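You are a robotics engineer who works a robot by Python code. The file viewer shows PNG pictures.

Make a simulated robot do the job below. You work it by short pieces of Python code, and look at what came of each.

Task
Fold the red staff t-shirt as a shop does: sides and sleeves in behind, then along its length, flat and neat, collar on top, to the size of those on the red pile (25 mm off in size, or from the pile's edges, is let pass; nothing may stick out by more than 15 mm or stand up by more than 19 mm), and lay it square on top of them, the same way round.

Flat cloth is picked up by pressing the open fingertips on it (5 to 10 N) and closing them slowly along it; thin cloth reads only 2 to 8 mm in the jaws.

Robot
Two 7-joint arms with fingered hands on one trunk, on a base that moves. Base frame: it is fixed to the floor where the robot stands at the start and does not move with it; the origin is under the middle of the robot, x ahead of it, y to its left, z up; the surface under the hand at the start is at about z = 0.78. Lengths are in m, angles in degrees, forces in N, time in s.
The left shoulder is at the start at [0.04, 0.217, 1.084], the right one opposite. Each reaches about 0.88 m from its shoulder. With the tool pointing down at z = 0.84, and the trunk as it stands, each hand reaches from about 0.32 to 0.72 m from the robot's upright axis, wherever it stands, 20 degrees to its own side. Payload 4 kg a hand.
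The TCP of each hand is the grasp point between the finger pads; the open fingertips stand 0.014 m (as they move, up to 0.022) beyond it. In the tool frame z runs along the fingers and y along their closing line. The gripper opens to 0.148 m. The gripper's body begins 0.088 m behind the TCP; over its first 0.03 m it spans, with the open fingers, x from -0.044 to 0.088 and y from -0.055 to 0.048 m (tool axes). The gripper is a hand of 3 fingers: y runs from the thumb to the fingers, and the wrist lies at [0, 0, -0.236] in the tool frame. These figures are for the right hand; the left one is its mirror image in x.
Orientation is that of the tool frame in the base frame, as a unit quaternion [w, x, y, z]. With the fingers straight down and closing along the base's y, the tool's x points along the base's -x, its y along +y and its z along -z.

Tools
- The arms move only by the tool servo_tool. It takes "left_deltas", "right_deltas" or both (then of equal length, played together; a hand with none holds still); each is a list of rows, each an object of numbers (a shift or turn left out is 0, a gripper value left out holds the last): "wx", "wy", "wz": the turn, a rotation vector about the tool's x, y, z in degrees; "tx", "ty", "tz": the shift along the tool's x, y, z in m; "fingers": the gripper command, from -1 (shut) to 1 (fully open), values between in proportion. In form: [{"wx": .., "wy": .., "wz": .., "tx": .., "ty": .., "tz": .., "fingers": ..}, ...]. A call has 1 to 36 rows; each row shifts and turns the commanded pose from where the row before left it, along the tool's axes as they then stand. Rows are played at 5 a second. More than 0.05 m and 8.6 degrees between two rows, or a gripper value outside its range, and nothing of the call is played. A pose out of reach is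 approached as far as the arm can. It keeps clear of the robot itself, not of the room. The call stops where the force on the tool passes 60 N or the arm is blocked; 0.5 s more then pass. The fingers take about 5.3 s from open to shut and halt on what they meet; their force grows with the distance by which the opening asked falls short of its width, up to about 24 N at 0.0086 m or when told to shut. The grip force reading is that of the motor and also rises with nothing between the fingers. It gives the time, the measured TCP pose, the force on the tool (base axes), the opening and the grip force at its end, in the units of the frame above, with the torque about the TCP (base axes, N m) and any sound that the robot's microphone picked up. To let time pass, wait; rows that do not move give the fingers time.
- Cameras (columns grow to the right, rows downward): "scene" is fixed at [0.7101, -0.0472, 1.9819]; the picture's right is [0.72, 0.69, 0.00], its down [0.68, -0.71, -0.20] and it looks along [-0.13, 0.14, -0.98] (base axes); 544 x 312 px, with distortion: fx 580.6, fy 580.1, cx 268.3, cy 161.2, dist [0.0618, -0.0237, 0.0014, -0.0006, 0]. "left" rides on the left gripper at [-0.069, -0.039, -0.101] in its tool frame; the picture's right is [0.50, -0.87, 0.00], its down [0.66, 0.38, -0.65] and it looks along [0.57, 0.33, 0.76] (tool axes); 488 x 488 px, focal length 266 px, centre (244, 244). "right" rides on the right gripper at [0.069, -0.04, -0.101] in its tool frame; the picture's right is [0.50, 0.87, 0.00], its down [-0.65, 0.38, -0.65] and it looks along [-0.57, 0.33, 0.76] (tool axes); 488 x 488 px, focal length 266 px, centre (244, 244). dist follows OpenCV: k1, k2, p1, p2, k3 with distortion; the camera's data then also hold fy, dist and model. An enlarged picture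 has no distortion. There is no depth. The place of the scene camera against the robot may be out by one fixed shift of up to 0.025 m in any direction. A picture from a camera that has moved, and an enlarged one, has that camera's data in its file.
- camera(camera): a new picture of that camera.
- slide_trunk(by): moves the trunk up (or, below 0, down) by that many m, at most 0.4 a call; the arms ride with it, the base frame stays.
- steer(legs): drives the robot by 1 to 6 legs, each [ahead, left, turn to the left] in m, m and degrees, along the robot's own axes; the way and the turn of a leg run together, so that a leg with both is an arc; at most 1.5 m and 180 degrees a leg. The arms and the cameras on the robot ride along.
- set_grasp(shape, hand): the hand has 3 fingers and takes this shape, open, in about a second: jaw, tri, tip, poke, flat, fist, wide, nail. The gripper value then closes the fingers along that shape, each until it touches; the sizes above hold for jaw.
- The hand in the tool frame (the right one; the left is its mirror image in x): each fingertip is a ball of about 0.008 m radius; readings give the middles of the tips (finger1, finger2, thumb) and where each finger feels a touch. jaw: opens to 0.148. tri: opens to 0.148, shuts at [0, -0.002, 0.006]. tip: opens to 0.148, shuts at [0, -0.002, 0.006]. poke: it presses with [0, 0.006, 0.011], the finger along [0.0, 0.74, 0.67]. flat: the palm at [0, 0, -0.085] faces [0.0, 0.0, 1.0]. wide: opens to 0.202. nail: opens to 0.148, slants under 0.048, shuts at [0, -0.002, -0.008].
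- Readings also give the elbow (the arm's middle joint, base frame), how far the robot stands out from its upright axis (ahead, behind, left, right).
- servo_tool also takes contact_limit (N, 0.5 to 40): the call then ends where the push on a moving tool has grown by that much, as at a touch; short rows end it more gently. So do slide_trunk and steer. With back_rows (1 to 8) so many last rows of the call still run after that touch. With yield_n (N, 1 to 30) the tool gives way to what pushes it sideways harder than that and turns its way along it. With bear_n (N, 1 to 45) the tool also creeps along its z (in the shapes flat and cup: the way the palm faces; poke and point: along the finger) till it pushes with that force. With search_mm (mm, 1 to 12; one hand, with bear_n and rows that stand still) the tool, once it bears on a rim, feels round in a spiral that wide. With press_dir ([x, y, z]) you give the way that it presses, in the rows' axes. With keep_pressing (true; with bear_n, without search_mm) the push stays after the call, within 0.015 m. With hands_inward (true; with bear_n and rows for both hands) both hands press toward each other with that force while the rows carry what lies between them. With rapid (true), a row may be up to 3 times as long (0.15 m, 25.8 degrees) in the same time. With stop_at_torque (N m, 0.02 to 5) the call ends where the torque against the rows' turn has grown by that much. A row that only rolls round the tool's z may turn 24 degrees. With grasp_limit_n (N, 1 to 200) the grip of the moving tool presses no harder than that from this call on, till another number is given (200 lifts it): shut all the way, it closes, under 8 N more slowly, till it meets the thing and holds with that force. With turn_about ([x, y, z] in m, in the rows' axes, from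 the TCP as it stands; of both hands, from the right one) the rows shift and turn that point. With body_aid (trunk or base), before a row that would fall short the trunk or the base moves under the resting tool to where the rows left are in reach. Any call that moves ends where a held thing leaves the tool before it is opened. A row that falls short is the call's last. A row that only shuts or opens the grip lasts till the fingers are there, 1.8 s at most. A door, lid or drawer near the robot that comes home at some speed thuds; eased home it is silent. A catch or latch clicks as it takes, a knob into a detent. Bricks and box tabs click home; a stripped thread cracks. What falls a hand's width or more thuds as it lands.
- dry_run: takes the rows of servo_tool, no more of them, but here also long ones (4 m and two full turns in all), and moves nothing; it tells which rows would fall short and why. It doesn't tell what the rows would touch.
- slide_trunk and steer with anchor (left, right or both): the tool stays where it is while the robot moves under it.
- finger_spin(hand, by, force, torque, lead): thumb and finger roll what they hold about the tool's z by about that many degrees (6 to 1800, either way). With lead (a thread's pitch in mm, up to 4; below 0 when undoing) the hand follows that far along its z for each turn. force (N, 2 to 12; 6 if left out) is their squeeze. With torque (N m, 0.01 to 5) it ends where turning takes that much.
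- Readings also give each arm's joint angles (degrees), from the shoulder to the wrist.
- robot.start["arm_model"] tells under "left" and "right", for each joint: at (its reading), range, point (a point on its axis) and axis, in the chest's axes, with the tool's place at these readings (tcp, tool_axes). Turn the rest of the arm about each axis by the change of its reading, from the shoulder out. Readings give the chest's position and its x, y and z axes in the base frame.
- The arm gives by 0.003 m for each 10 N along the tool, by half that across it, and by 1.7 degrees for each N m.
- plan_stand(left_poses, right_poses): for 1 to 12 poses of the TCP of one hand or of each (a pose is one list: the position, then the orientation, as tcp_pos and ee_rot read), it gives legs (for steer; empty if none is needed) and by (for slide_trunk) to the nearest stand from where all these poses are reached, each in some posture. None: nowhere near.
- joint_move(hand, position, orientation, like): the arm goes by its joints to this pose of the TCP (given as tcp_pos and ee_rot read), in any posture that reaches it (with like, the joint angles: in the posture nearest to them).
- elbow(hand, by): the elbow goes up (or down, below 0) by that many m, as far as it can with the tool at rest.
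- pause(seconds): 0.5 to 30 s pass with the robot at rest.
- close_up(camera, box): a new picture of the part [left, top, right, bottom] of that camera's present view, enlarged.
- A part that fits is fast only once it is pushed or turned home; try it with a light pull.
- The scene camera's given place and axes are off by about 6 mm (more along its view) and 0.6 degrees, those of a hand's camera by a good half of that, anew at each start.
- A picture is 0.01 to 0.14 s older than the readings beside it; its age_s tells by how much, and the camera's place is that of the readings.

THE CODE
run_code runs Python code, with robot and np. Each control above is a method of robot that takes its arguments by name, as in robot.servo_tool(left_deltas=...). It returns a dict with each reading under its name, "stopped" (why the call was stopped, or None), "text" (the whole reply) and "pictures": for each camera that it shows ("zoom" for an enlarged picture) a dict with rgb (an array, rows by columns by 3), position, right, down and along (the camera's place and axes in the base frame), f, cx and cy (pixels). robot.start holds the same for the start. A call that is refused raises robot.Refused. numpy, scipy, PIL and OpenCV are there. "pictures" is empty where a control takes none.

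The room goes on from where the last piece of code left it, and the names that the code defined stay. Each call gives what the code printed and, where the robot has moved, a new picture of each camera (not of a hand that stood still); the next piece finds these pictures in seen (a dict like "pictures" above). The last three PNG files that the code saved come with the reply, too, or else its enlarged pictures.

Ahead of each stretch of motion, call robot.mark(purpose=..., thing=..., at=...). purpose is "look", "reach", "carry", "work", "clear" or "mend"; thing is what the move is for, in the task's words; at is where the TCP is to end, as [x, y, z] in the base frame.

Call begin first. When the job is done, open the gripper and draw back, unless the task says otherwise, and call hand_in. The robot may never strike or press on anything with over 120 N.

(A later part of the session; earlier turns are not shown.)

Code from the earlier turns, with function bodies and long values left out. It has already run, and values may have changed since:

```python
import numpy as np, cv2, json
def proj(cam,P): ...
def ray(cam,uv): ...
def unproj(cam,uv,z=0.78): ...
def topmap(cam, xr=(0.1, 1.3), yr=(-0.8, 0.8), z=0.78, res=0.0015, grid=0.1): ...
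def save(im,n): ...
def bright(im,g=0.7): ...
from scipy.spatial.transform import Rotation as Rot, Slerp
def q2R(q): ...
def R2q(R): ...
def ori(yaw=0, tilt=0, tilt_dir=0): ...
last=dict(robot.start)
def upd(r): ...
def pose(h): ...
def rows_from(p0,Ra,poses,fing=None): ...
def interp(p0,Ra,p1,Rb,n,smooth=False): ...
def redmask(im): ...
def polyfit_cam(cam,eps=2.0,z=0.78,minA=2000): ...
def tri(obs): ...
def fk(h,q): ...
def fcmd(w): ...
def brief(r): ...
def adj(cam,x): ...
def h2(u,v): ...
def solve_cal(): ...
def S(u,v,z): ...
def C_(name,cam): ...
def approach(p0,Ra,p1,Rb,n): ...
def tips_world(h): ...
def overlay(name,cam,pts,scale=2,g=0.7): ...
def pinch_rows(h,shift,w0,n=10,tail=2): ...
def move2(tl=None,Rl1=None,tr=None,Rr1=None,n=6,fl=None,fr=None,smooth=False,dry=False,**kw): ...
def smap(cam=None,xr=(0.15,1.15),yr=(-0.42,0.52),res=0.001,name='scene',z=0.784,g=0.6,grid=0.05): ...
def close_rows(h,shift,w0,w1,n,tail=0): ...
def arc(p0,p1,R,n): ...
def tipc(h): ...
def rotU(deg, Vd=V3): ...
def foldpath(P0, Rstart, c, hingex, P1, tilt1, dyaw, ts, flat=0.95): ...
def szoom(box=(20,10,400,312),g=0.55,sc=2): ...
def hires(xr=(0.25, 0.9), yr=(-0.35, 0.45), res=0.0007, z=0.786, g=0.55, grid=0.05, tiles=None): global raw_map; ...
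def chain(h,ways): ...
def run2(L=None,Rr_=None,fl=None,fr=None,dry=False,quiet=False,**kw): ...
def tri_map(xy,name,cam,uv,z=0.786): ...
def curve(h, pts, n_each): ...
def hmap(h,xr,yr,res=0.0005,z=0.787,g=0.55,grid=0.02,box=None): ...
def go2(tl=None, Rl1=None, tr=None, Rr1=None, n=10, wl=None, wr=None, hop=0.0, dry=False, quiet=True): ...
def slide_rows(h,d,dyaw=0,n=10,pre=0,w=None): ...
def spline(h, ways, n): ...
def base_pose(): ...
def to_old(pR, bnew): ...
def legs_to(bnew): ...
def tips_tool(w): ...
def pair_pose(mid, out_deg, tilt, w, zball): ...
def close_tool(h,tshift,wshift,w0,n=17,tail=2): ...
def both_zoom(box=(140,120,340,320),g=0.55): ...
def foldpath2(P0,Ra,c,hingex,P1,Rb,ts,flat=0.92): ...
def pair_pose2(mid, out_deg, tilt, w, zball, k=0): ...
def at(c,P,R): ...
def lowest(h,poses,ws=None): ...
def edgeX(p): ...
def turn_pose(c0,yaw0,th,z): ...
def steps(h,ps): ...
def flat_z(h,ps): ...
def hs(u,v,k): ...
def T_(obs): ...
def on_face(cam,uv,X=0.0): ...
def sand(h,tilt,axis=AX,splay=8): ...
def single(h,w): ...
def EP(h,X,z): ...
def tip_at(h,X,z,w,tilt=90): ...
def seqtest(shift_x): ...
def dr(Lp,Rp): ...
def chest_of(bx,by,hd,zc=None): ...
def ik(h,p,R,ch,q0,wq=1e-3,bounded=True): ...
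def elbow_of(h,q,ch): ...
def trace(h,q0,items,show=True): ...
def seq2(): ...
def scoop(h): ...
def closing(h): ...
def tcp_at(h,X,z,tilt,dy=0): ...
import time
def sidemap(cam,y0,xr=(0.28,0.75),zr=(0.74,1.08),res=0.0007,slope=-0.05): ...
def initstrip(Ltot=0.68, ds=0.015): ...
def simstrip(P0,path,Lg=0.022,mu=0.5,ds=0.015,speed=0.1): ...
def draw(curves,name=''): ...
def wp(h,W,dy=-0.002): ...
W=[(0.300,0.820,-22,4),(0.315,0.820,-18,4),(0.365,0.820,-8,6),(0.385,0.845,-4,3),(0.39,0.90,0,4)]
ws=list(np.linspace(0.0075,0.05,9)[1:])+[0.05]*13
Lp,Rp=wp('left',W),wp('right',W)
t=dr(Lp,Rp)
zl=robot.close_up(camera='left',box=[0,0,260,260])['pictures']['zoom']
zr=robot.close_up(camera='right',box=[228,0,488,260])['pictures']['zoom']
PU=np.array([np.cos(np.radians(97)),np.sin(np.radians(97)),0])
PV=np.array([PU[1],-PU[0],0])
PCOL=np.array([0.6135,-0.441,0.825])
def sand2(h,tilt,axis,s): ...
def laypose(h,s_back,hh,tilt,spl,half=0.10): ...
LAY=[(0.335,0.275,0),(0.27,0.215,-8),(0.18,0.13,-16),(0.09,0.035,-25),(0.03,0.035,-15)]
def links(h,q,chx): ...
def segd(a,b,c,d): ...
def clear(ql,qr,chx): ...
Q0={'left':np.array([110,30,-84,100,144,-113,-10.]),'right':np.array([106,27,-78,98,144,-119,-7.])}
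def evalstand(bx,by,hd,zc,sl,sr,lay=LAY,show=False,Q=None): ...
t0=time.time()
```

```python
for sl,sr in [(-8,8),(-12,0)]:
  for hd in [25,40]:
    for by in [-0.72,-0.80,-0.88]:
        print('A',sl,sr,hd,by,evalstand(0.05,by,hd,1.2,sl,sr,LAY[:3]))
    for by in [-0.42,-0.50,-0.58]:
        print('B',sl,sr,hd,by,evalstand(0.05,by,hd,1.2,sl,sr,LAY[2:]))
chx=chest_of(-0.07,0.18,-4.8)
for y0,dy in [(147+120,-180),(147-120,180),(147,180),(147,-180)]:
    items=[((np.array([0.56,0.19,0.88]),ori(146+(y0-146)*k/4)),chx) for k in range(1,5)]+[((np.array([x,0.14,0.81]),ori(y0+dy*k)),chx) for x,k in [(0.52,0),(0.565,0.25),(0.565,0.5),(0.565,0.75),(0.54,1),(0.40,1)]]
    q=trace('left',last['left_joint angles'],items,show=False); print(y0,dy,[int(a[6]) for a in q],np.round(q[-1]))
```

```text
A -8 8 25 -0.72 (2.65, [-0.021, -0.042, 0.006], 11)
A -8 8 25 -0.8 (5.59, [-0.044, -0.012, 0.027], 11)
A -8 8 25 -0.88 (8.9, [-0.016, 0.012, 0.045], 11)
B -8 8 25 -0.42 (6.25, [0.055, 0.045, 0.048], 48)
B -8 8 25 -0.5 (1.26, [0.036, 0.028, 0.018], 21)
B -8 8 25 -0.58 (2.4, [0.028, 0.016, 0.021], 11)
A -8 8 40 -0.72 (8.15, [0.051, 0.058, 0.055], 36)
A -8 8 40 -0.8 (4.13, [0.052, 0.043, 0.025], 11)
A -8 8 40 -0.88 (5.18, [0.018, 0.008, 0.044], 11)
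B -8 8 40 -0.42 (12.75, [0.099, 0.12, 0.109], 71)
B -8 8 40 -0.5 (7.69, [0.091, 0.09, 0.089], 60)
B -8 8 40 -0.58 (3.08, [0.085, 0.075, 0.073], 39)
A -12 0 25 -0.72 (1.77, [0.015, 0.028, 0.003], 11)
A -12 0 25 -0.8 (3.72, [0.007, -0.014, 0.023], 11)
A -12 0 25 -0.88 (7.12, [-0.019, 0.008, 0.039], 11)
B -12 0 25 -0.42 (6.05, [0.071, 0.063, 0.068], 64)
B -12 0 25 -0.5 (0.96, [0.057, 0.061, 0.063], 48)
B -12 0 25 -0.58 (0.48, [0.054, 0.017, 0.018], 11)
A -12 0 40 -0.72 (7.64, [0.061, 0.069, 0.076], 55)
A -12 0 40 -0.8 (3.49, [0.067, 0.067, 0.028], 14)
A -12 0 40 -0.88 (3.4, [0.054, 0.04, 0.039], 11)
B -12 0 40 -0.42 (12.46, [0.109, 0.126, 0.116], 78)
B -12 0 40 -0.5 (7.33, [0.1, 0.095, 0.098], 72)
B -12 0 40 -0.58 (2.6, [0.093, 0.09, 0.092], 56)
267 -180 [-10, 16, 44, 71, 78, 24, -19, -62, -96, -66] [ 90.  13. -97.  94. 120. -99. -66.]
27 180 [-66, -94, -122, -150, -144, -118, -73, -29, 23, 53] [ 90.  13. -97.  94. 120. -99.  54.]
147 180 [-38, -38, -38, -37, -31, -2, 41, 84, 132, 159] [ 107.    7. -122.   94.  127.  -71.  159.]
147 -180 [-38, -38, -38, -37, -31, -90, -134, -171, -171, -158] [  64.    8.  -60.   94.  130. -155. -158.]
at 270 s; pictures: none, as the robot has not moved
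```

```python
robot.mark(purpose='reach',thing='folded red t-shirt (to turn it collar toward me)',at=[0.52,0.134,0.835])
r=upd(robot.steer(legs=[[-0.15,0,0]])); brief(r)
n=20
pl,Rl=pose('left'); pr,Rr=pose('right')
tl=np.array([0.52,0.134,0.838]); Rl1=ori(267.5)
sl=Slerp([0,1],Rot.concatenate([Rl,Rl1])); Lp=[]
for i in range(1,n+1):
    t=i/n; a=t*t*(3-2*t); ar=0.75*t+0.25*a
    Lp.append((pl+(tl-pl)*np.array([a,a,t**3]),sl(ar)))
tr=np.array([0.43,-0.17,0.97]); Rr1=sand2('right',50,-3,0); sr=Slerp([0,1],Rot.concatenate([Rr,Rr1])); Rp=[]
for i in range(1,n+1):
    t=i/n; a=1-(1-t)**2; Rp.append((pr+(tr-pr)*a,sr(t*t*(3-2*t))))
print(steps('left',Lp),steps('right',Rp)); t=dr(Lp,Rp); print(t)
if t.startswith('every row'):
    r=run2(Lp,Rp,1.0,fcmd(0.13))
    save(hires((0.22,0.78),(-0.1,0.4),0.0007),'a.png')
```

```text
left [0.5703, 0.2212, 0.9039] yaw -214.3 z [-0.01 -0.14 -0.99] F [-0.1, 0.2, -0.2] w 0.049 gf 0.0 q [93.7, 16.0, -85.3, 56.9, 131.9, -111.1, -41.5]
    tips [[-0.0276, 0.0173, 0.0054], [0.0293, 0.0172, 0.0056], [0.0007, -0.0329, 0.0062]] []
right [0.5637, 0.0517, 0.9037] yaw 26.0 z [ 0.01  0.14 -0.99] F [-0.6, -0.3, 0.2] w 0.0499 gf 0.0 q [91.3, 11.1, -78.6, 50.9, 128.4, -115.9, -41.9]
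    tips [[0.0289, 0.0169, 0.0058], [-0.0281, 0.0175, 0.0057], [0.0004, -0.0326, 0.006]] []
t 272.0 stopped None base [-0.0699, 0.1787, -5.0]
(np.float64(0.0094), np.float64(6.8)) (np.float64(0.0261), np.float64(3.8))
every row is in reach
left [0.5191, 0.1336, 0.8381] yaw -92.5 z [ 0.  0. -1.] F [0.1, -0.5, 0.0] w 0.1465 gf 0.0 q [101.5, 2.6, -116.1, 62.1, 138.3, -87.4, 81.5]
    tips [[-0.0711, 0.041, 0.0059], [0.071, 0.0408, 0.0062], [0.0003, -0.0809, 0.0059]] []
right [0.4293, -0.1703, 0.9697] yaw 17.3 z [ 0.77 -0.04 -0.64] F [-1.0, -0.7, -0.8] w 0.1286 gf 0.1 q [78.1, 68.1, -66.2, 133.9, 79.1, -93.7, -28.5]
    tips [[0.0637, 0.0368, 0.006], [-0.0628, 0.0373, 0.0059], [0.0001, -0.0731, 0.0053]] []
t 277.2 stopped None base [-0.0698, 0.1786, -5.0]
at 277 s; pictures: scene, right, left, a.png
```

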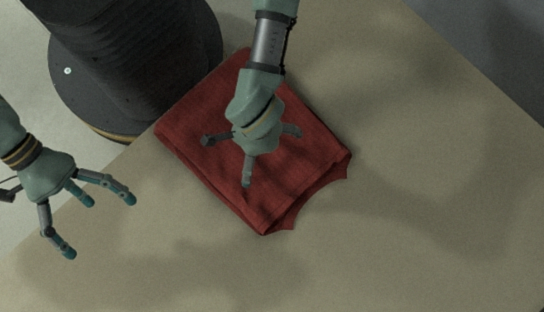

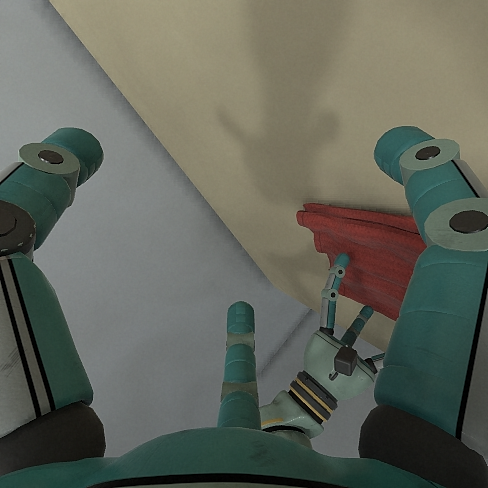

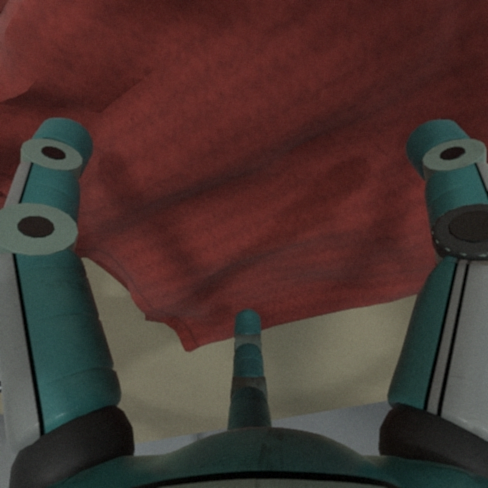

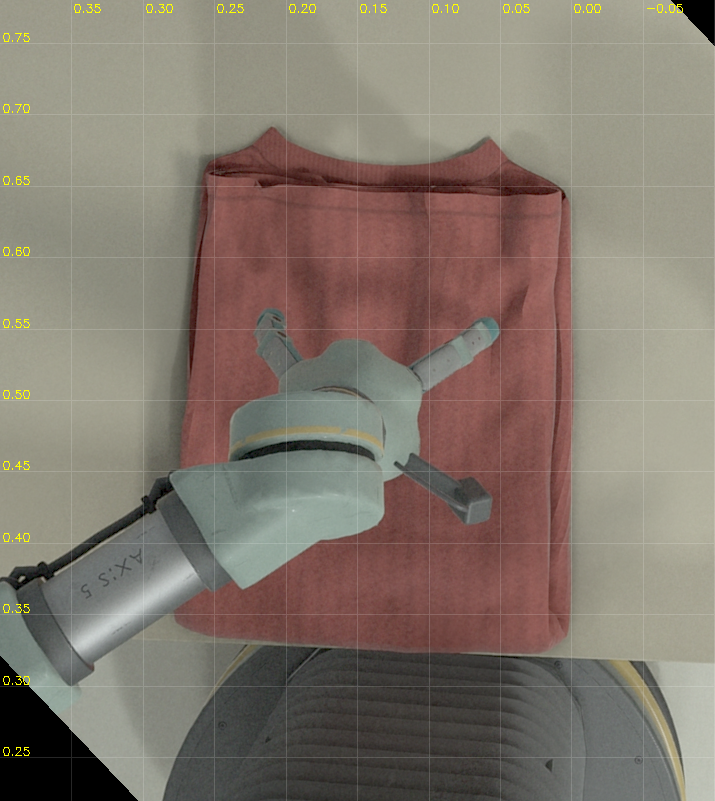

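```python
z=robot.close_up(camera='right',box=[280,160,440,320])['pictures']['zoom']; save(bright(z['rgb'],0.55)[::-1,::-1],'b.png')
robot.mark(purpose='work',thing='folded red t-shirt (turn it collar toward me)',at=[0.568,0.138,0.808])
r=move2(tl=[0.52,0.134,0.814],Rl1=ori(267.5),n=3,contact_limit=5)
p,R=pose('left'); ps=[]; n=24
for i in range(1,n+1):
    a=min(1,i/11); a=a*a*(3-2*a)
    t=np.clip((i-4)/(n-4),0,1); ang=90*(0.6*t+0.4*t*t*(3-2*t))
    ps.append((np.array([p[0]+0.048*a,p[1]+0.004*a,p[2]]),ori(267.5-ang)))
rows=[{}]*4+rows_from(p,R,ps)
r=upd(robot.servo_tool(left_deltas=rows,bear_n=7,keep_pressing=True)); brief(r)
save(hires((0.28,0.84),(-0.14,0.42),0.0007),'a.png')
```

```text
left [0.5208, 0.1339, 0.8139] yaw -92.5 z [ 0.  0. -1.] F [0.1, -0.4, 0.6] w 0.1465 gf 0.1 q [99.0, 2.4, -116.4, 61.1, 135.9, -85.6, 80.7]
    tips [[-0.0711, 0.041, 0.0059], [0.071, 0.0408, 0.0062], [0.0003, -0.0809, 0.0059]] []
right [0.4295, -0.1703, 0.9696] yaw 17.3 z [ 0.77 -0.04 -0.64] F [-1.2, -0.9, -0.6] w 0.1286 gf 0.1 q [78.1, 68.1, -66.2, 133.9, 79.1, -93.7, -28.5]
    tips [[0.0637, 0.0368, 0.006], [-0.0628, 0.0373, 0.0059], [0.0001, -0.0731, 0.0053]] []
t 278.6 stopped None base [-0.0698, 0.1786, -5.0]
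left [0.5699, 0.1377, 0.8018] yaw -181.9 z [-0. -0. -1.] F [0.0, 0.0, 7.7] w 0.1479 gf 0.0 q [87.6, -2.9, -96.0, 36.5, 124.8, -101.4, -16.2]
    tips [[-0.0711, 0.041, 0.0059], [0.0713, 0.0405, 0.0071], [-0.0004, -0.0824, 0.0053]] []
right [0.429, -0.1702, 0.97] yaw 17.4 z [ 0.77 -0.03 -0.64] F [-1.4, -0.7, -0.9] w 0.1286 gf 0.2 q [78.1, 68.0, -66.2, 133.8, 79.1, -93.7, -28.5]
    tips [[0.0637, 0.0368, 0.006], [-0.0628, 0.0373, 0.0059], [0.0001, -0.0731, 0.0053]] []
t 284.8 stopped None base [-0.0698, 0.1786, -5.0]
at 286 s; pictures: scene, left, b.png, a.png
```

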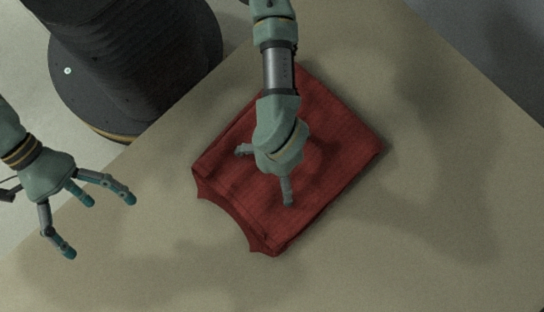

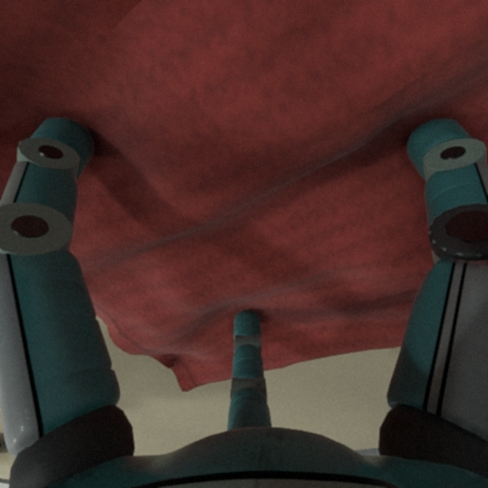

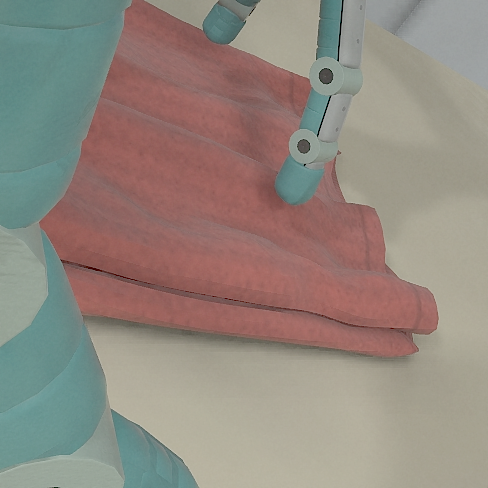

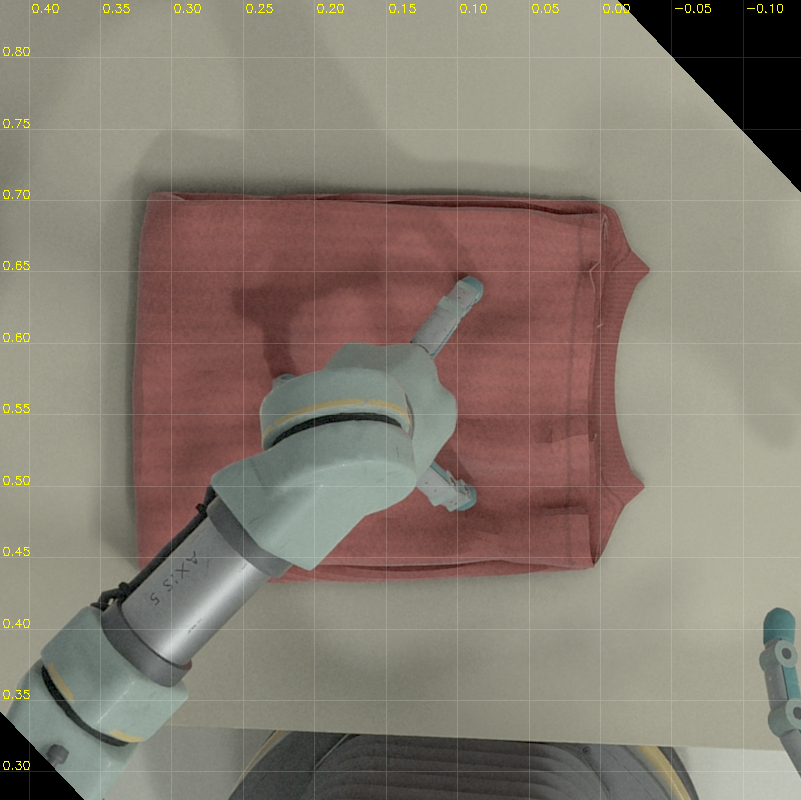

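```python
p,R=pose('left'); ps=[]; n=32
pe=np.array([0.400,0.147,p[2]])
robot.mark(purpose='work',thing='folded red t-shirt (collar end over the table edge)',at=[float(v) for v in pe])
for i in range(1,n+1):
    t=min(1,i/19); ang=90.3*(0.6*t+0.4*t*t*(3-2*t))
    a=np.clip((i-12)/(n-12),0,1); a=0.4*a+0.6*a*a*(3-2*a)
    ps.append((p+(pe-p)*a,ori(177.8-ang)))
rows=rows_from(p,R,ps)
r=upd(robot.servo_tool(left_deltas=rows,bear_n=7,keep_pressing=True)); brief(r)
save(hires((0.18,0.68),(-0.1,0.4),0.0006),'a.png')
```

```text
left [0.4, 0.1485, 0.8016] yaw 87.0 z [ 0. -0. -1.] F [2.6, -0.8, 6.6] w 0.1472 gf 0.1 q [84.6, 15.0, -90.6, 97.5, 118.4, -107.3, -61.3]
    tips [[-0.0711, 0.041, 0.0059], [0.0707, 0.0405, 0.0055], [-0.0004, -0.0824, 0.0053]] []
right [0.4292, -0.1703, 0.9698] yaw 17.2 z [ 0.77 -0.04 -0.64] F [-1.3, -0.9, -0.7] w 0.1286 gf 0.1 q [78.1, 68.1, -66.2, 133.8, 79.0, -93.6, -28.6]
    tips [[0.0637, 0.0368, 0.006], [-0.0628, 0.0373, 0.0059], [0.0001, -0.0731, 0.0053]] []
t 292.7 stopped None base [-0.0698, 0.1786, -5.0]
at 293 s; pictures: scene, left, a.png
```

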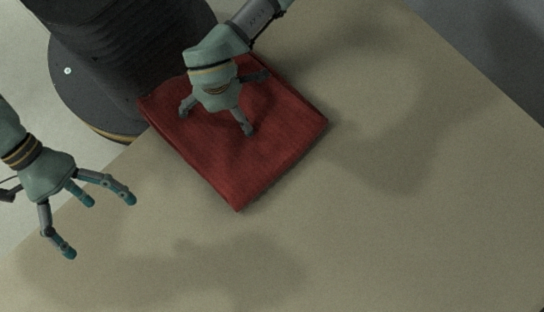

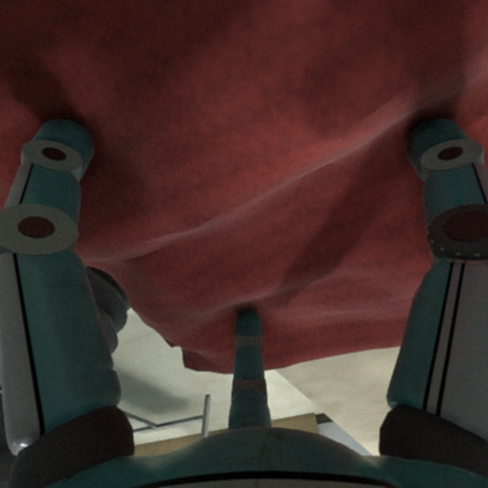

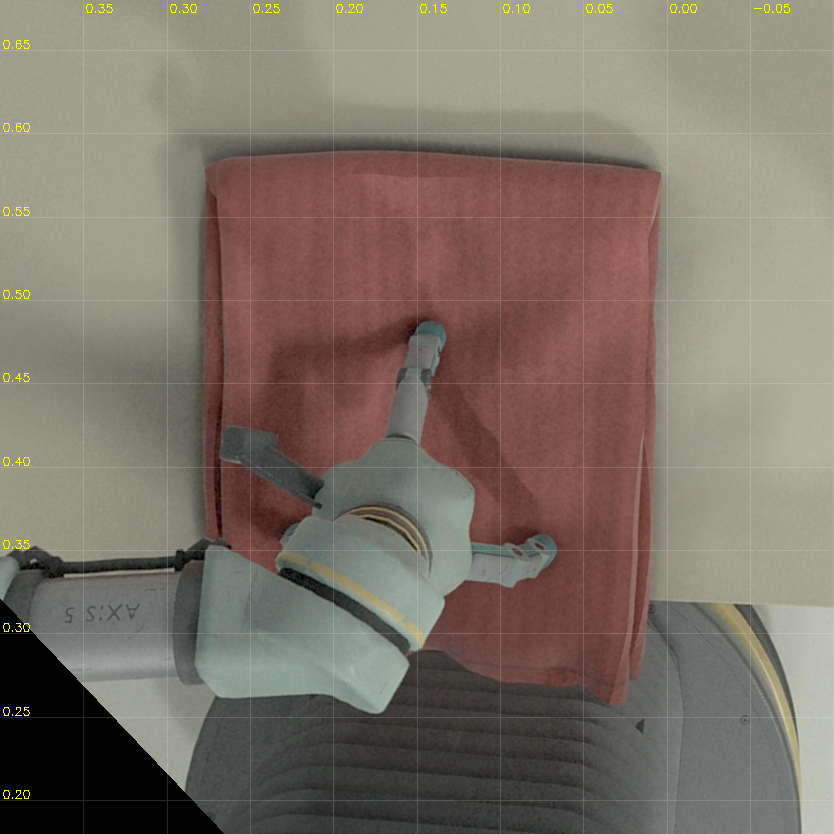

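```python
def reachm(bx,by,hd,zc,sl,sr,lay):
    C,Rc=chest_of(bx,by,hd,zc); m=0
    for h,s in [('left',sl),('right',sr)]:
        sh=C+Rc.apply(fk(h,Q0[h])[2][1])
        for sb,hh,t in lay:
            p,R=laypose(h,sb,hh,t,s); m=max(m,np.linalg.norm(p+R.apply([0,0,-0.236])-sh))
    return m
print([fk(h,Q0[h])[2][:3] for h in ['left']])
LAY=[(0.335,0.275,0),(0.27,0.215,-6),(0.18,0.13,-14),(0.09,0.035,-24),(0.03,0.035,-12)]
for sl,sr in [(-8,8),(-12,-4),(-18,-12),(-22,-20),(-28,-26)]:
    best=[]
    for hd in range(0,41,5):
        for by in np.arange(-0.8,-0.45,0.02):
            for zc in [1.15,1.2,1.25]:
                best.append((round(reachm(0.05,by,hd,zc,sl,sr,LAY),3),hd,round(by,2),zc))
    best.sort(); b=best[0]
    print(sl,sr,[tuple(float(v) for v in x) for x in best[:3]],evalstand(0.05,b[2],b[1],b[3],sl,sr,LAY))
```

```text
[array([[0.0349    , 0.1463    , 0.001     ],
       [0.03489793, 0.2164    , 0.00100031],
       [0.12391335, 0.27123779, 0.03393257]])]
-8 8 [(0.676, 40.0, -0.66, 1.25), (0.678, 35.0, -0.64, 1.2), (0.678, 40.0, -0.68, 1.2)] (11.68, [0.062, 0.08, 0.073, 0.041, 0.042], 11)
-12 -4 [(0.646, 40.0, -0.68, 1.25), (0.649, 40.0, -0.7, 1.2), (0.652, 35.0, -0.66, 1.25)] (10.09, [0.078, 0.096, 0.082, 0.049, 0.038], 12)
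-18 -12 [(0.625, 40.0, -0.7, 1.2), (0.626, 35.0, -0.66, 1.25), (0.626, 40.0, -0.68, 1.25)] (8.12, [0.069, 0.081, 0.082, 0.072, 0.075], 42)
-22 -20 [(0.61, 40.0, -0.7, 1.25), (0.611, 30.0, -0.66, 1.2), (0.611, 35.0, -0.68, 1.2)] (7.99, [0.092, 0.091, 0.077, 0.071, 0.073], 49)
-28 -26 [(0.591, 35.0, -0.68, 1.2), (0.591, 40.0, -0.7, 1.2), (0.592, 30.0, -0.66, 1.2)] (6.63, [0.075, 0.068, 0.068, 0.066, 0.07], 61)
at 293 s; pictures: none, as the robot has not moved
```

```python
for a in [(0.05,-0.68,30,1.2,-18,-12),(0.05,-0.68,20,1.2,-22,-20),(0.05,-0.72,25,1.2,-22,-20)]:
    print(a,evalstand(*a,LAY,show=True))
```

```text
left [ 0.554 -0.786  1.105] [112. -23. -90.  76. 118. -84.  72.] e5.40 [ 0.32 -0.47  1.33]
    left [ 0.546 -0.721  1.045] [104. -23. -93.  74. 115. -90.  74.] e0.00 [ 0.33 -0.46  1.28]
    left [ 0.535 -0.631  0.96 ] [ 90.  -5. -95.  92.  98. -79.  72.] e0.00 [ 0.32 -0.34  1.2 ]
    left [ 0.523 -0.541  0.864] [ 75.  13. -94.  95.  87. -64.  54.] e0.00 [ 0.25 -0.25  1.11]
    left [ 0.516 -0.482  0.865] [ 80.  14. -99.  96.  88. -72.  56.] e0.00 [ 0.25 -0.24  1.14]
    right [ 0.753 -0.761  1.105] [  94.   53.  -70.   80.  127. -132. -115.] e0.00 [ 0.54 -0.97  1.23]
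    right [ 0.745 -0.696  1.045] [  88.   44.  -74.   80.  120. -130. -109.] e0.00 [ 0.55 -0.91  1.2 ]
    right [ 0.734 -0.606  0.96 ] [  82.   28.  -79.   69.  109. -126. -106.] e0.00 [ 0.55 -0.81  1.16]
    right [ 0.722 -0.516  0.864] [  78.   -2.  -88.   23.   93. -109. -127.] e0.01 [ 0.48 -0.64  1.13]
    right [ 0.715 -0.458  0.865] [  79.   -8.  -85.   11.   94.  -96. -137.] e0.08 [ 0.46 -0.6   1.14]
(0.05, -0.68, 30, 1.2, -18, -12) (5.4, [0.058, 0.056, 0.069, 0.044, 0.032], 11)
    left [ 0.553 -0.786  1.105] [111. -23. -90.  71. 120. -99.  83.] e1.20 [ 0.36 -0.52  1.32]
    left [ 0.545 -0.721  1.045] [103. -12. -93.  88. 109. -93.  88.] e0.00 [ 0.37 -0.44  1.28]
    left [ 0.534 -0.631  0.959] [ 89.   7. -95. 104.  90. -84.  86.] e0.00 [ 0.35 -0.33  1.2 ]
    left [ 0.523 -0.541  0.864] [ 73.  25. -94. 108.  74. -65.  69.] e0.00 [ 0.28 -0.23  1.1 ]
    left [ 0.516 -0.482  0.865] [ 78.  27. -99. 109.  78. -74.  70.] e0.00 [ 0.27 -0.22  1.13]
    right [ 0.752 -0.762  1.105] [  93.   41.  -71.   80.  114. -121. -121.] e0.00 [ 0.51 -0.98  1.23]
    right [ 0.744 -0.697  1.045] [  89.   32.  -76.   79.  107. -120. -115.] e0.00 [ 0.52 -0.92  1.2 ]
    right [ 0.733 -0.607  0.96 ] [  83.   15.  -82.   65.   97. -117. -113.] e0.00 [ 0.52 -0.81  1.16]
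    right [ 0.722 -0.516  0.864] [  77.  -17.  -90.   11.   81.  -95. -138.] e0.50 [ 0.42 -0.63  1.13]
    right [ 0.715 -0.458  0.865] [  78.  -19.  -87.   11.   83.  -86. -139.] e0.90 [ 0.42 -0.62  1.13]
(0.05, -0.68, 20, 1.2, -22, -20) (1.2, [0.038, 0.043, 0.052, 0.019, 0.024], 11)
    left [ 0.553 -0.786  1.105] [111. -23. -90.  72. 120. -98.  79.] e0.76 [ 0.34 -0.53  1.32]
    left [ 0.545 -0.721  1.045] [103. -11. -93.  88. 109. -91.  82.] e0.00 [ 0.35 -0.45  1.28]
    left [ 0.534 -0.631  0.959] [ 88.   7. -94. 102.  91. -81.  78.] e0.00 [ 0.32 -0.34  1.19]
    left [ 0.523 -0.541  0.864] [ 73.  24. -92. 103.  79. -63.  57.] e0.00 [ 0.24 -0.26  1.1 ]
    left [ 0.516 -0.482  0.865] [ 78.  26. -97. 104.  81. -72.  58.] e0.00 [ 0.24 -0.24  1.13]
    right [ 0.752 -0.762  1.105] [  93.   44.  -72.   82.  116. -123. -115.] e0.00 [ 0.53 -0.99  1.23]
    right [ 0.744 -0.697  1.045] [  89.   34.  -76.   80.  108. -122. -110.] e0.00 [ 0.54 -0.93  1.2 ]
    right [ 0.733 -0.607  0.96 ] [  83.   17.  -82.   64.   98. -118. -109.] e0.00 [ 0.53 -0.82  1.16]
    right [ 0.722 -0.516  0.864] [  77.  -15.  -89.   11.   81.  -95. -135.] e1.08 [ 0.43 -0.64  1.13]
    right [ 0.715 -0.458  0.865] [  78.  -16.  -86.   11.   82.  -86. -137.] e1.53 [ 0.43 -0.64  1.13]
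(0.05, -0.72, 25, 1.2, -22, -20) (1.53, [0.046, 0.052, 0.057, 0.025, 0.031], 11)
at 293 s; pictures: none, as the robot has not moved
```

```python
AX=-2.5; SPL={'left':-14,'right':-6}; YC=0.147; HALF=0.099
YG={'left':YC+HALF,'right':YC-HALF}
def sand(h,tilt,axis=None,splay=None): return sand2(h,tilt,AX if axis is None else axis,SPL[h] if splay is None else splay)
pl,Rl=pose('left')
Lp=spline('left',[(pl+[0,0,0.035],Rl),(np.array([0.43,0.215,0.905]),Slerp([0,1],Rot.concatenate([Rl,sand('left',55)]))(0.5)),(np.array([0.46,0.255,0.93]),sand('left',55))],18)
pr,Rr=pose('right')
Rp=[(pr,Rr)]*4+interp(pr,Rr,np.array([0.46,0.02,0.93]),sand('right',55),14,smooth=True)
print(steps('left',Lp),steps('right',Rp),lowest('left',Lp[3:],0.148),lowest('right',Rp,0.148)); t=dr(Lp,Rp); print(t)
if t.startswith('every row'):
    robot.mark(purpose='reach',thing='shoulders of the folded red t-shirt',at=[0.21,0.048,0.78])
    r=run2(Lp,Rp,1.0,1.0,quiet=True)
    r=upd(robot.steer(legs=[[-0.25,0.0,0]])); brief(r)
    save(hires((0.18,0.68),(-0.1,0.4),0.0006),'a.png')
```

```text
(np.float64(0.0175), np.float64(6.0)) (np.float64(0.0175), np.float64(0.7)) 0.835 0.8514
every row is in reach
left [0.2155, 0.2748, 0.9277] yaw -211.4 z [ 0.78 -0.28 -0.56] F [-2.9, -0.2, -1.0] w 0.1479 gf 0.0 q [78.2, 43.7, -81.0, 139.6, 62.2, -103.6, 1.0]
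    tips [[-0.0701, 0.0411, 0.0067], [0.0703, 0.0416, 0.0061], [-0.0004, -0.0824, 0.0053]] []
right [0.2152, 0.04, 0.9295] yaw 11.2 z [ 0.81 -0.15 -0.57] F [-1.1, -1.1, -0.6] w 0.1472 gf 0.0 q [82.2, 30.0, -84.9, 132.1, 81.2, -136.1, 21.6]
    tips [[0.0707, 0.0415, 0.0059], [-0.0709, 0.0421, 0.0061], [0.0, -0.0817, 0.0055]] []
t 300.3 stopped None base [-0.3115, 0.2012, -5.0]
at 300 s; pictures: scene, right, left, a.png
```

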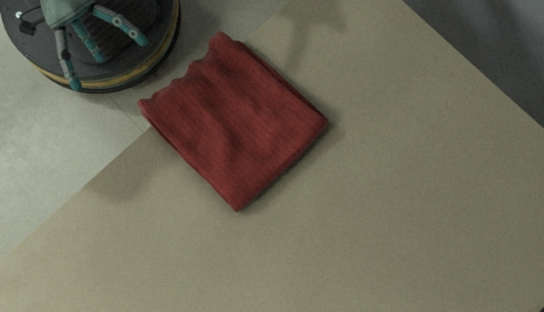

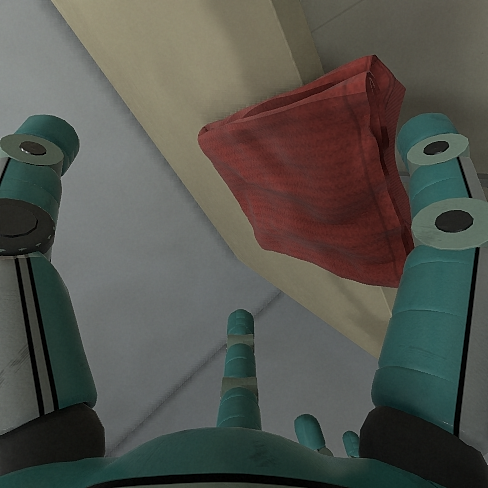

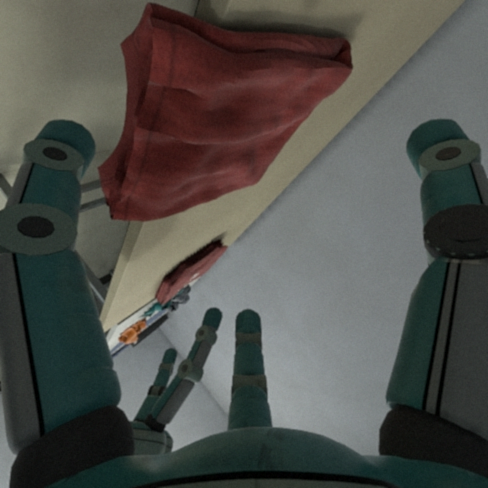

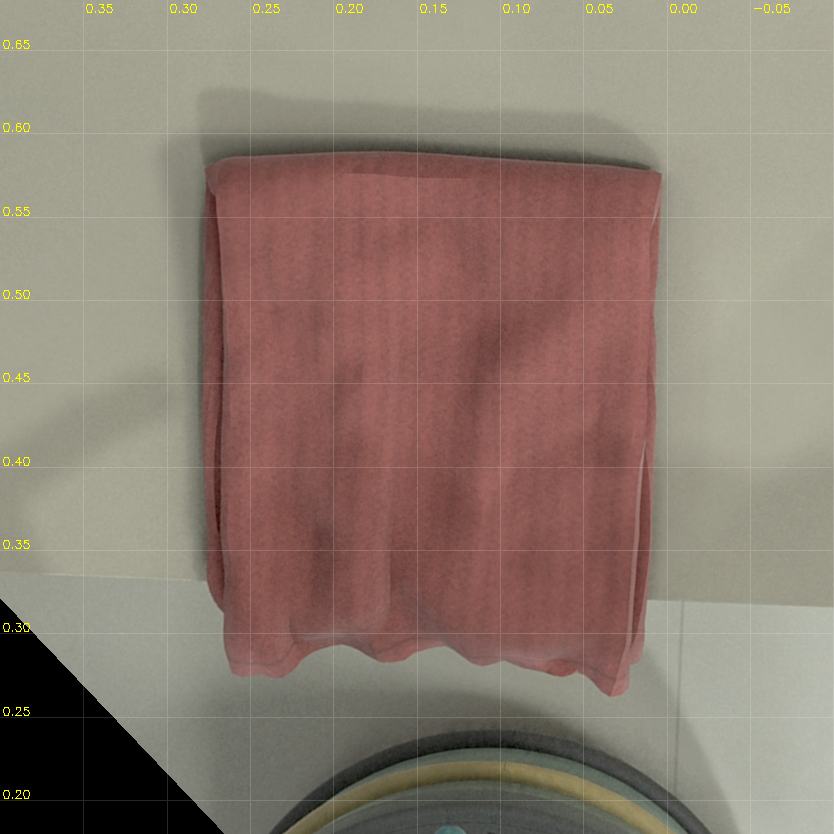

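```python
zl=robot.close_up(camera='left',box=[60,0,300,240])['pictures']['zoom']; zr=robot.close_up(camera='right',box=[230,40,490-2,298])['pictures']['zoom']
save(np.hstack([cv2.resize(bright(z['rgb'],0.55),None,fx=1.5,fy=1.5,interpolation=cv2.INTER_CUBIC) for z in (zl,zr)]),'a.png')
def facemap(cam,X,yr=(-0.03,0.32),zr=(0.68,0.86),res=0.0004):
    ys=np.arange(yr[1],yr[0],-res); zs=np.arange(zr[1],zr[0],-res); Z,Y=np.meshgrid(zs,ys,indexing='ij')
    P=np.stack([0.3215+0.043*Y+X,Y,Z],-1); uv=proj(cam,P).astype(np.float32)
    im=np.ascontiguousarray(bright(cv2.remap(cam['rgb'],uv[...,0],uv[...,1],cv2.INTER_CUBIC),0.55)); ov=im.copy()
    for gy in np.arange(np.ceil(yr[0]/0.02)*0.02,yr[1],0.02):
        c=int((yr[1]-gy)/res); cv2.line(ov,(c,0),(c,im.shape[0]),(255,255,255),1); cv2.putText(im,'%.2f'%gy,(c+2,12),0,0.35,(255,255,0),1)
    for gz in np.arange(np.ceil(zr[0]/0.02)*0.02,zr[1],0.02):
        r_=int((zr[1]-gz)/res); cv2.line(ov,(0,r_),(im.shape[1],r_),(255,255,255),1); cv2.putText(im,'%.2f'%gz,(2,r_-2),0,0.35,(255,255,0),1)
    return cv2.addWeighted(im,0.8,ov,0.2,0)
save(np.vstack([facemap(C_(h,z),-0.03) for h,z in (('left',zl),('right',zr))]),'b.png')
print(zl['position'],zr['position'])
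```

```text
[0.1302 0.3701 0.9418] [ 0.102  -0.0136  0.9591]
at 300 s; pictures: a.png, b.png
```

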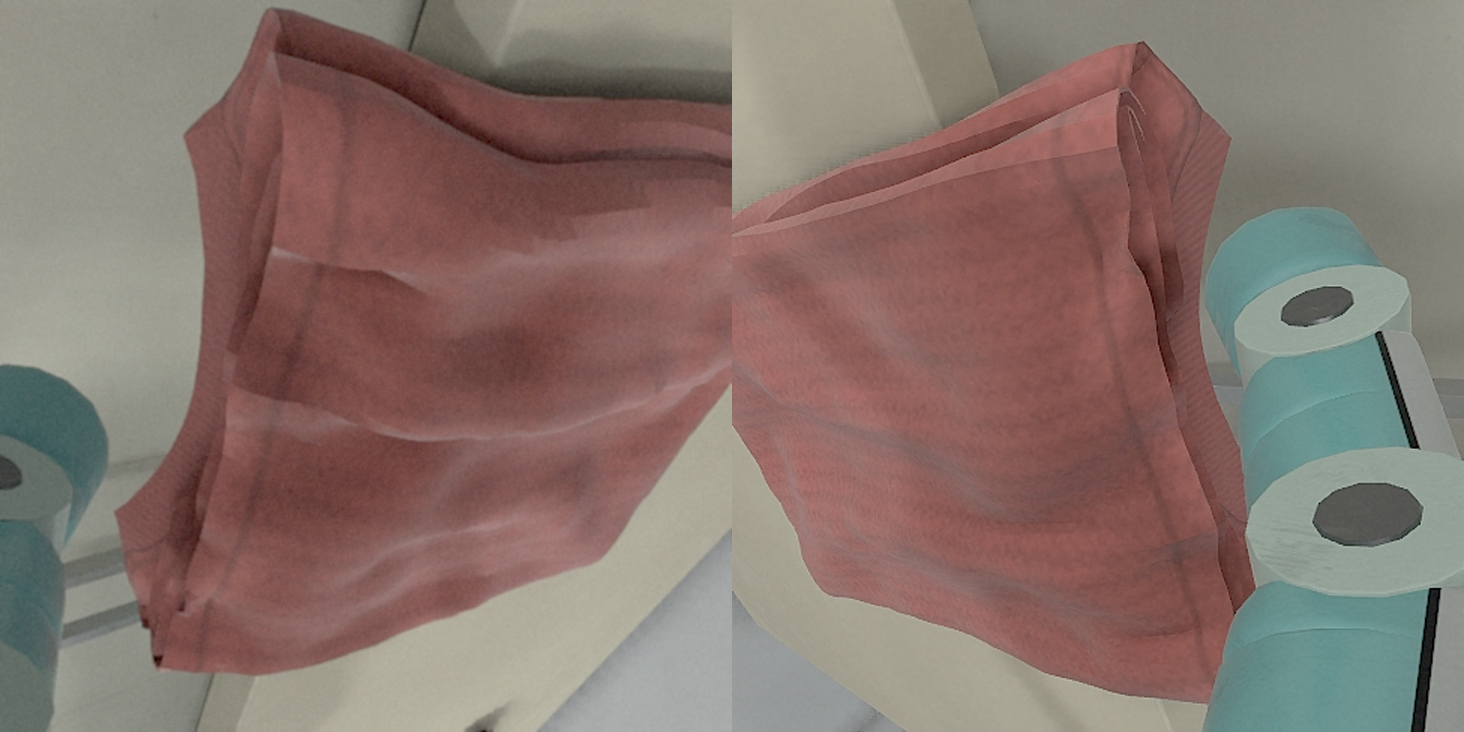

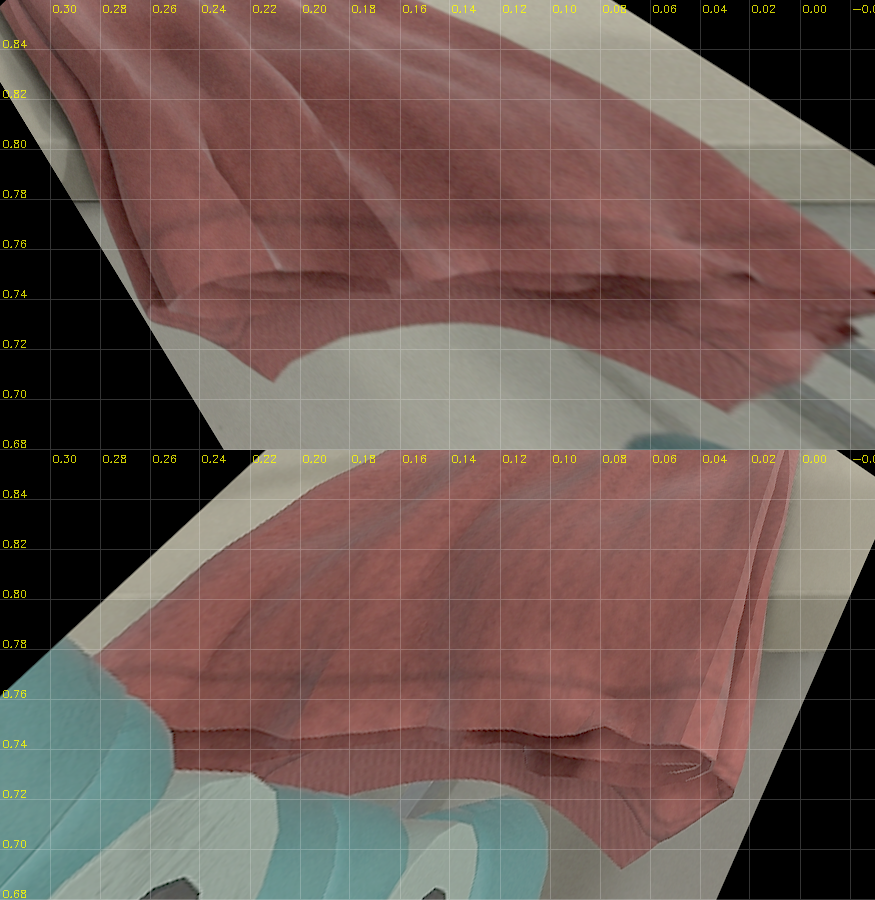

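```python
CL,CR=C_('left',zl),C_('right',zr)
def uvl(x,y): return np.array([(x+0.5)/1.5-0.5,(y+0.5)/1.5-0.5])
def uvr(x,y): return np.array([(x-732+0.5)/1.5-0.5,(y+0.5)/1.5-0.5])
for nm,a,b in [('right collar tip',uvl(115,512),uvr(1231,138)),('right shoulder',uvl(145,628),uvr(1143,42)),('right hem corner',uvl(160,668),uvr(1120,92))]:
    X,e=tri([(CL,a),(CR,b)]); print(nm,np.round(X,4),'X %.3f'%edgeX(X),e)
for X_ in [-0.03,-0.04,-0.05]:
    print(X_,'left tip',on_face(CL,uvl(184,133),X_),'left shoulder',on_face(CL,uvl(272,9),X_),'left hem',on_face(CL,uvl(276,55),X_))
# table edge check
print(unproj(CL,[uvl(492,62)],0.78),unproj(CR,[uvr(940,122),uvr(897,2)],0.78))
```

```text
right collar tip [0.276  0.0632 0.7195] X -0.048 [array([-1.5, -0.4]), array([-2. ,  0.9])]
right shoulder [0.2707 0.0226 0.7517] X -0.052 [array([-2.8, -0.6]), array([-4.6,  2.6])]
right hem corner [0.2625 0.0273 0.7746] X -0.060 [array([-3.5, -0.7]), array([-5.8,  3.1])]
-0.03 left tip [0.3004 0.2121 0.7079] left shoulder [0.3025 0.2612 0.7341] left hem [0.3022 0.2534 0.7386]
-0.04 left tip [0.2908 0.2209 0.721 ] left shoulder [0.2928 0.2673 0.7458] left hem [0.2925 0.2599 0.7501]
-0.05 left tip [0.2812 0.2297 0.7342] left shoulder [0.283  0.2734 0.7574] left hem [0.2827 0.2664 0.7615]
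[[0.33239559 0.28052981 0.78      ]] [[ 0.31824119  0.01423597  0.78      ]
 [ 0.31584329 -0.01965947  0.78      ]]
at 300 s; pictures: none, as the robot has not moved
```

```python
YG={'left':0.2415,'right':0.0465}
def pre(h):
    return spline(h,[tip_at(h,-0.125,0.765,0.148,78),tip_at(h,-0.085,0.702,0.148,90)],16)
Lp,Rp=pre('left'),pre('right')
print(steps('left',Lp),steps('right',Rp),Lp[-1][0],Rp[-1][0]); t=dr(Lp,Rp); print(t)
for h,ps in [('left',Lp),('right',Rp)]:
    q=trace(h,last[h+'_joint angles'],[(p,chest_of(*last['robot x, y, heading'])) for p in ps[3::4]+[tip_at(h,-0.014,0.702,0.148),tip_at(h,-0.016,0.774,0.148),tip_at(h,-0.016,0.774,0.012)]],show=False); print(np.round(q))
if t.startswith('every row'):
    robot.mark(purpose='reach',thing='shoulders of the folded red t-shirt',at=[float(v) for v in tip_at('right',-0.016,0.774,0.012)[0]])
    r=run2(Lp,Rp,1.0,1.0)
    save(both_zoom((0,40,488,400)),'a.png')
```

```text
(np.float64(0.0111), np.float64(2.9)) (np.float64(0.0111), np.float64(2.9)) [0.23848798 0.24691174 0.784     ] [0.23050681 0.0510945  0.784     ]
every row is in reach
[[  70.   41.  -86.  139.   43. -105.    2.]
 [  62.   38.  -95.  135.   17. -103.    5.]
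 [  57.   37. -104.  124.   -5.  -99.   11.]
 [  55.   34. -108.  113.  -18.  -96.   19.]
 [  61.   31. -108.  100.  -18.  -85.   22.]
 [  67.   34. -106.  111.   -9.  -88.   14.]
 [  61.   31. -109.  101.  -17.  -86.   21.]]
[[  75.   29.  -91.  133.   65. -138.   25.]
 [  70.   28. -104.  130.   42. -137.   31.]
 [  67.   25. -115.  120.   26. -135.   39.]
 [  64.   22. -120.  109.   17. -132.   45.]
 [  71.   18. -124.   96.   16. -116.   44.]
 [  78.   21. -120.  107.   22. -120.   39.]
 [  71.   18. -124.   97.   16. -117.   44.]]
left [0.2394, 0.2462, 0.7839] yaw -196.8 z [ 0.96 -0.29 -0.  ] F [-5.3, -0.1, -1.6] w 0.1479 gf 0.0 q [52.0, 35.0, -103.1, 113.6, -20.2, -93.1, 14.1]
    tips [[-0.0701, 0.0411, 0.0067], [0.0703, 0.0416, 0.0061], [-0.0004, -0.0824, 0.0053]] []
right [0.2321, 0.0512, 0.7833] yaw -8.6 z [ 0.99 -0.15  0.  ] F [-2.3, -0.8, 0.1] w 0.1472 gf 0.2 q [62.5, 23.0, -117.2, 109.2, 12.7, -130.0, 41.0]
    tips [[0.0707, 0.0415, 0.0059], [-0.0709, 0.0421, 0.0061], [0.0, -0.0817, 0.0055]] []
t 304.7 stopped None base [-0.3115, 0.2013, -5.0]
at 305 s; pictures: scene, right, left, a.png
```

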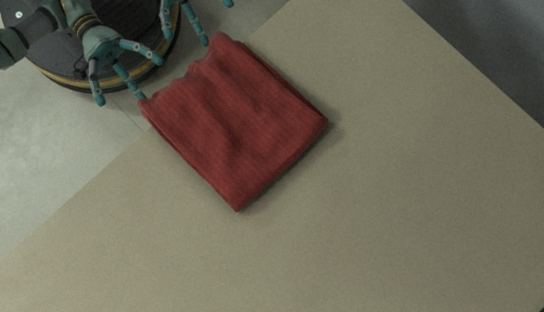

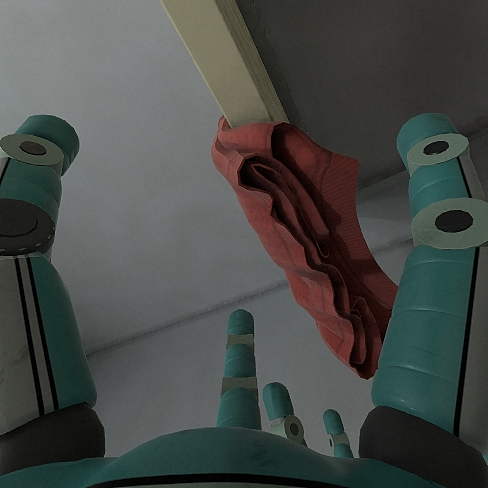

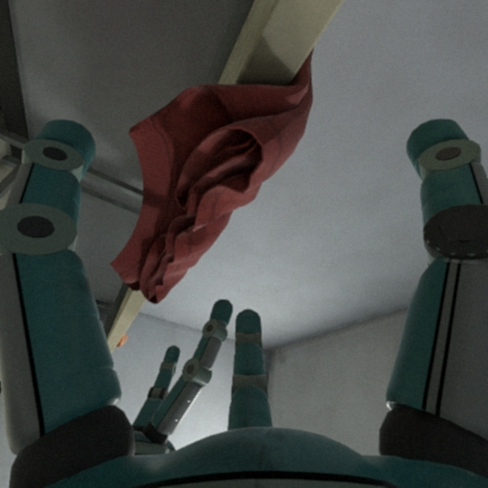

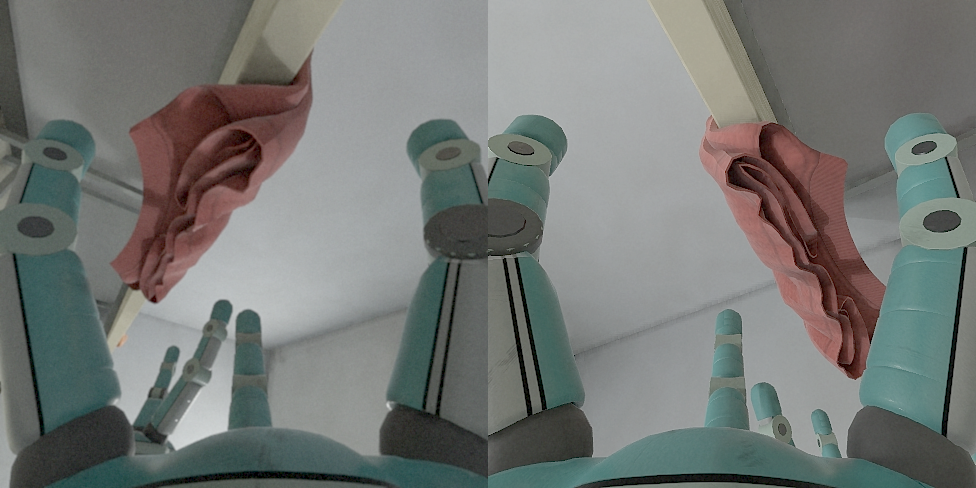

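```python
c2={h:C_(h,seen[h]) for h in ['left','right']}
for nm,obs in [('left tip',[(CL,uvl(184,133)),(c2['left'],(130,131))]),('left shoulder',[(CL,uvl(272,9)),(c2['left'],(189,88))]),('right tip',[(CR,uvr(1231,138)),(c2['right'],(360,161)),(c2['left'],(111,264))]),('right shoulder',[(CR,uvr(1143,42)),(c2['right'],(285,122))])]:
    X,e=tri(obs); print(nm,np.round(X,4),'X %.3f'%edgeX(X),e)
for h in ['left','right']: print(np.round(tips_world(h),4))
ys=np.arange(-0.1,0.4,0.02)
pts=[[0.3215+0.043*y,y,z] for y in ys for z in (0.78,0.752)]
save(np.hstack([overlay(h,seen[h],pts,1.5) for h in ['left','right']]),'a.png')
```

```text
left tip [0.2984 0.2139 0.7106] X -0.032 [array([ 0. , -0.2]), array([-0. ,  0.1])]
left shoulder [0.3016 0.2592 0.7339] X -0.031 [array([-3.3,  5.1]), array([ 1.6, -4.3])]
right tip [0.2753 0.0624 0.72  ] X -0.049 [array([-1.8, -0.7]), array([-3.4,  2.9]), array([-2.6, -0.2])]
right shoulder [0.2735 0.0235 0.7455] X -0.049 [array([0.1, 0.2]), array([-0.1, -0.1])]
[[0.2457 0.2441 0.7026]
 [0.2247 0.1761 0.8237]
 [0.2651 0.313  0.825 ]]
[[ 0.2384  0.051   0.7014]
 [ 0.2486  0.1214  0.8238]
 [ 0.2269 -0.0196  0.8241]]
at 305 s; pictures: a.png
```

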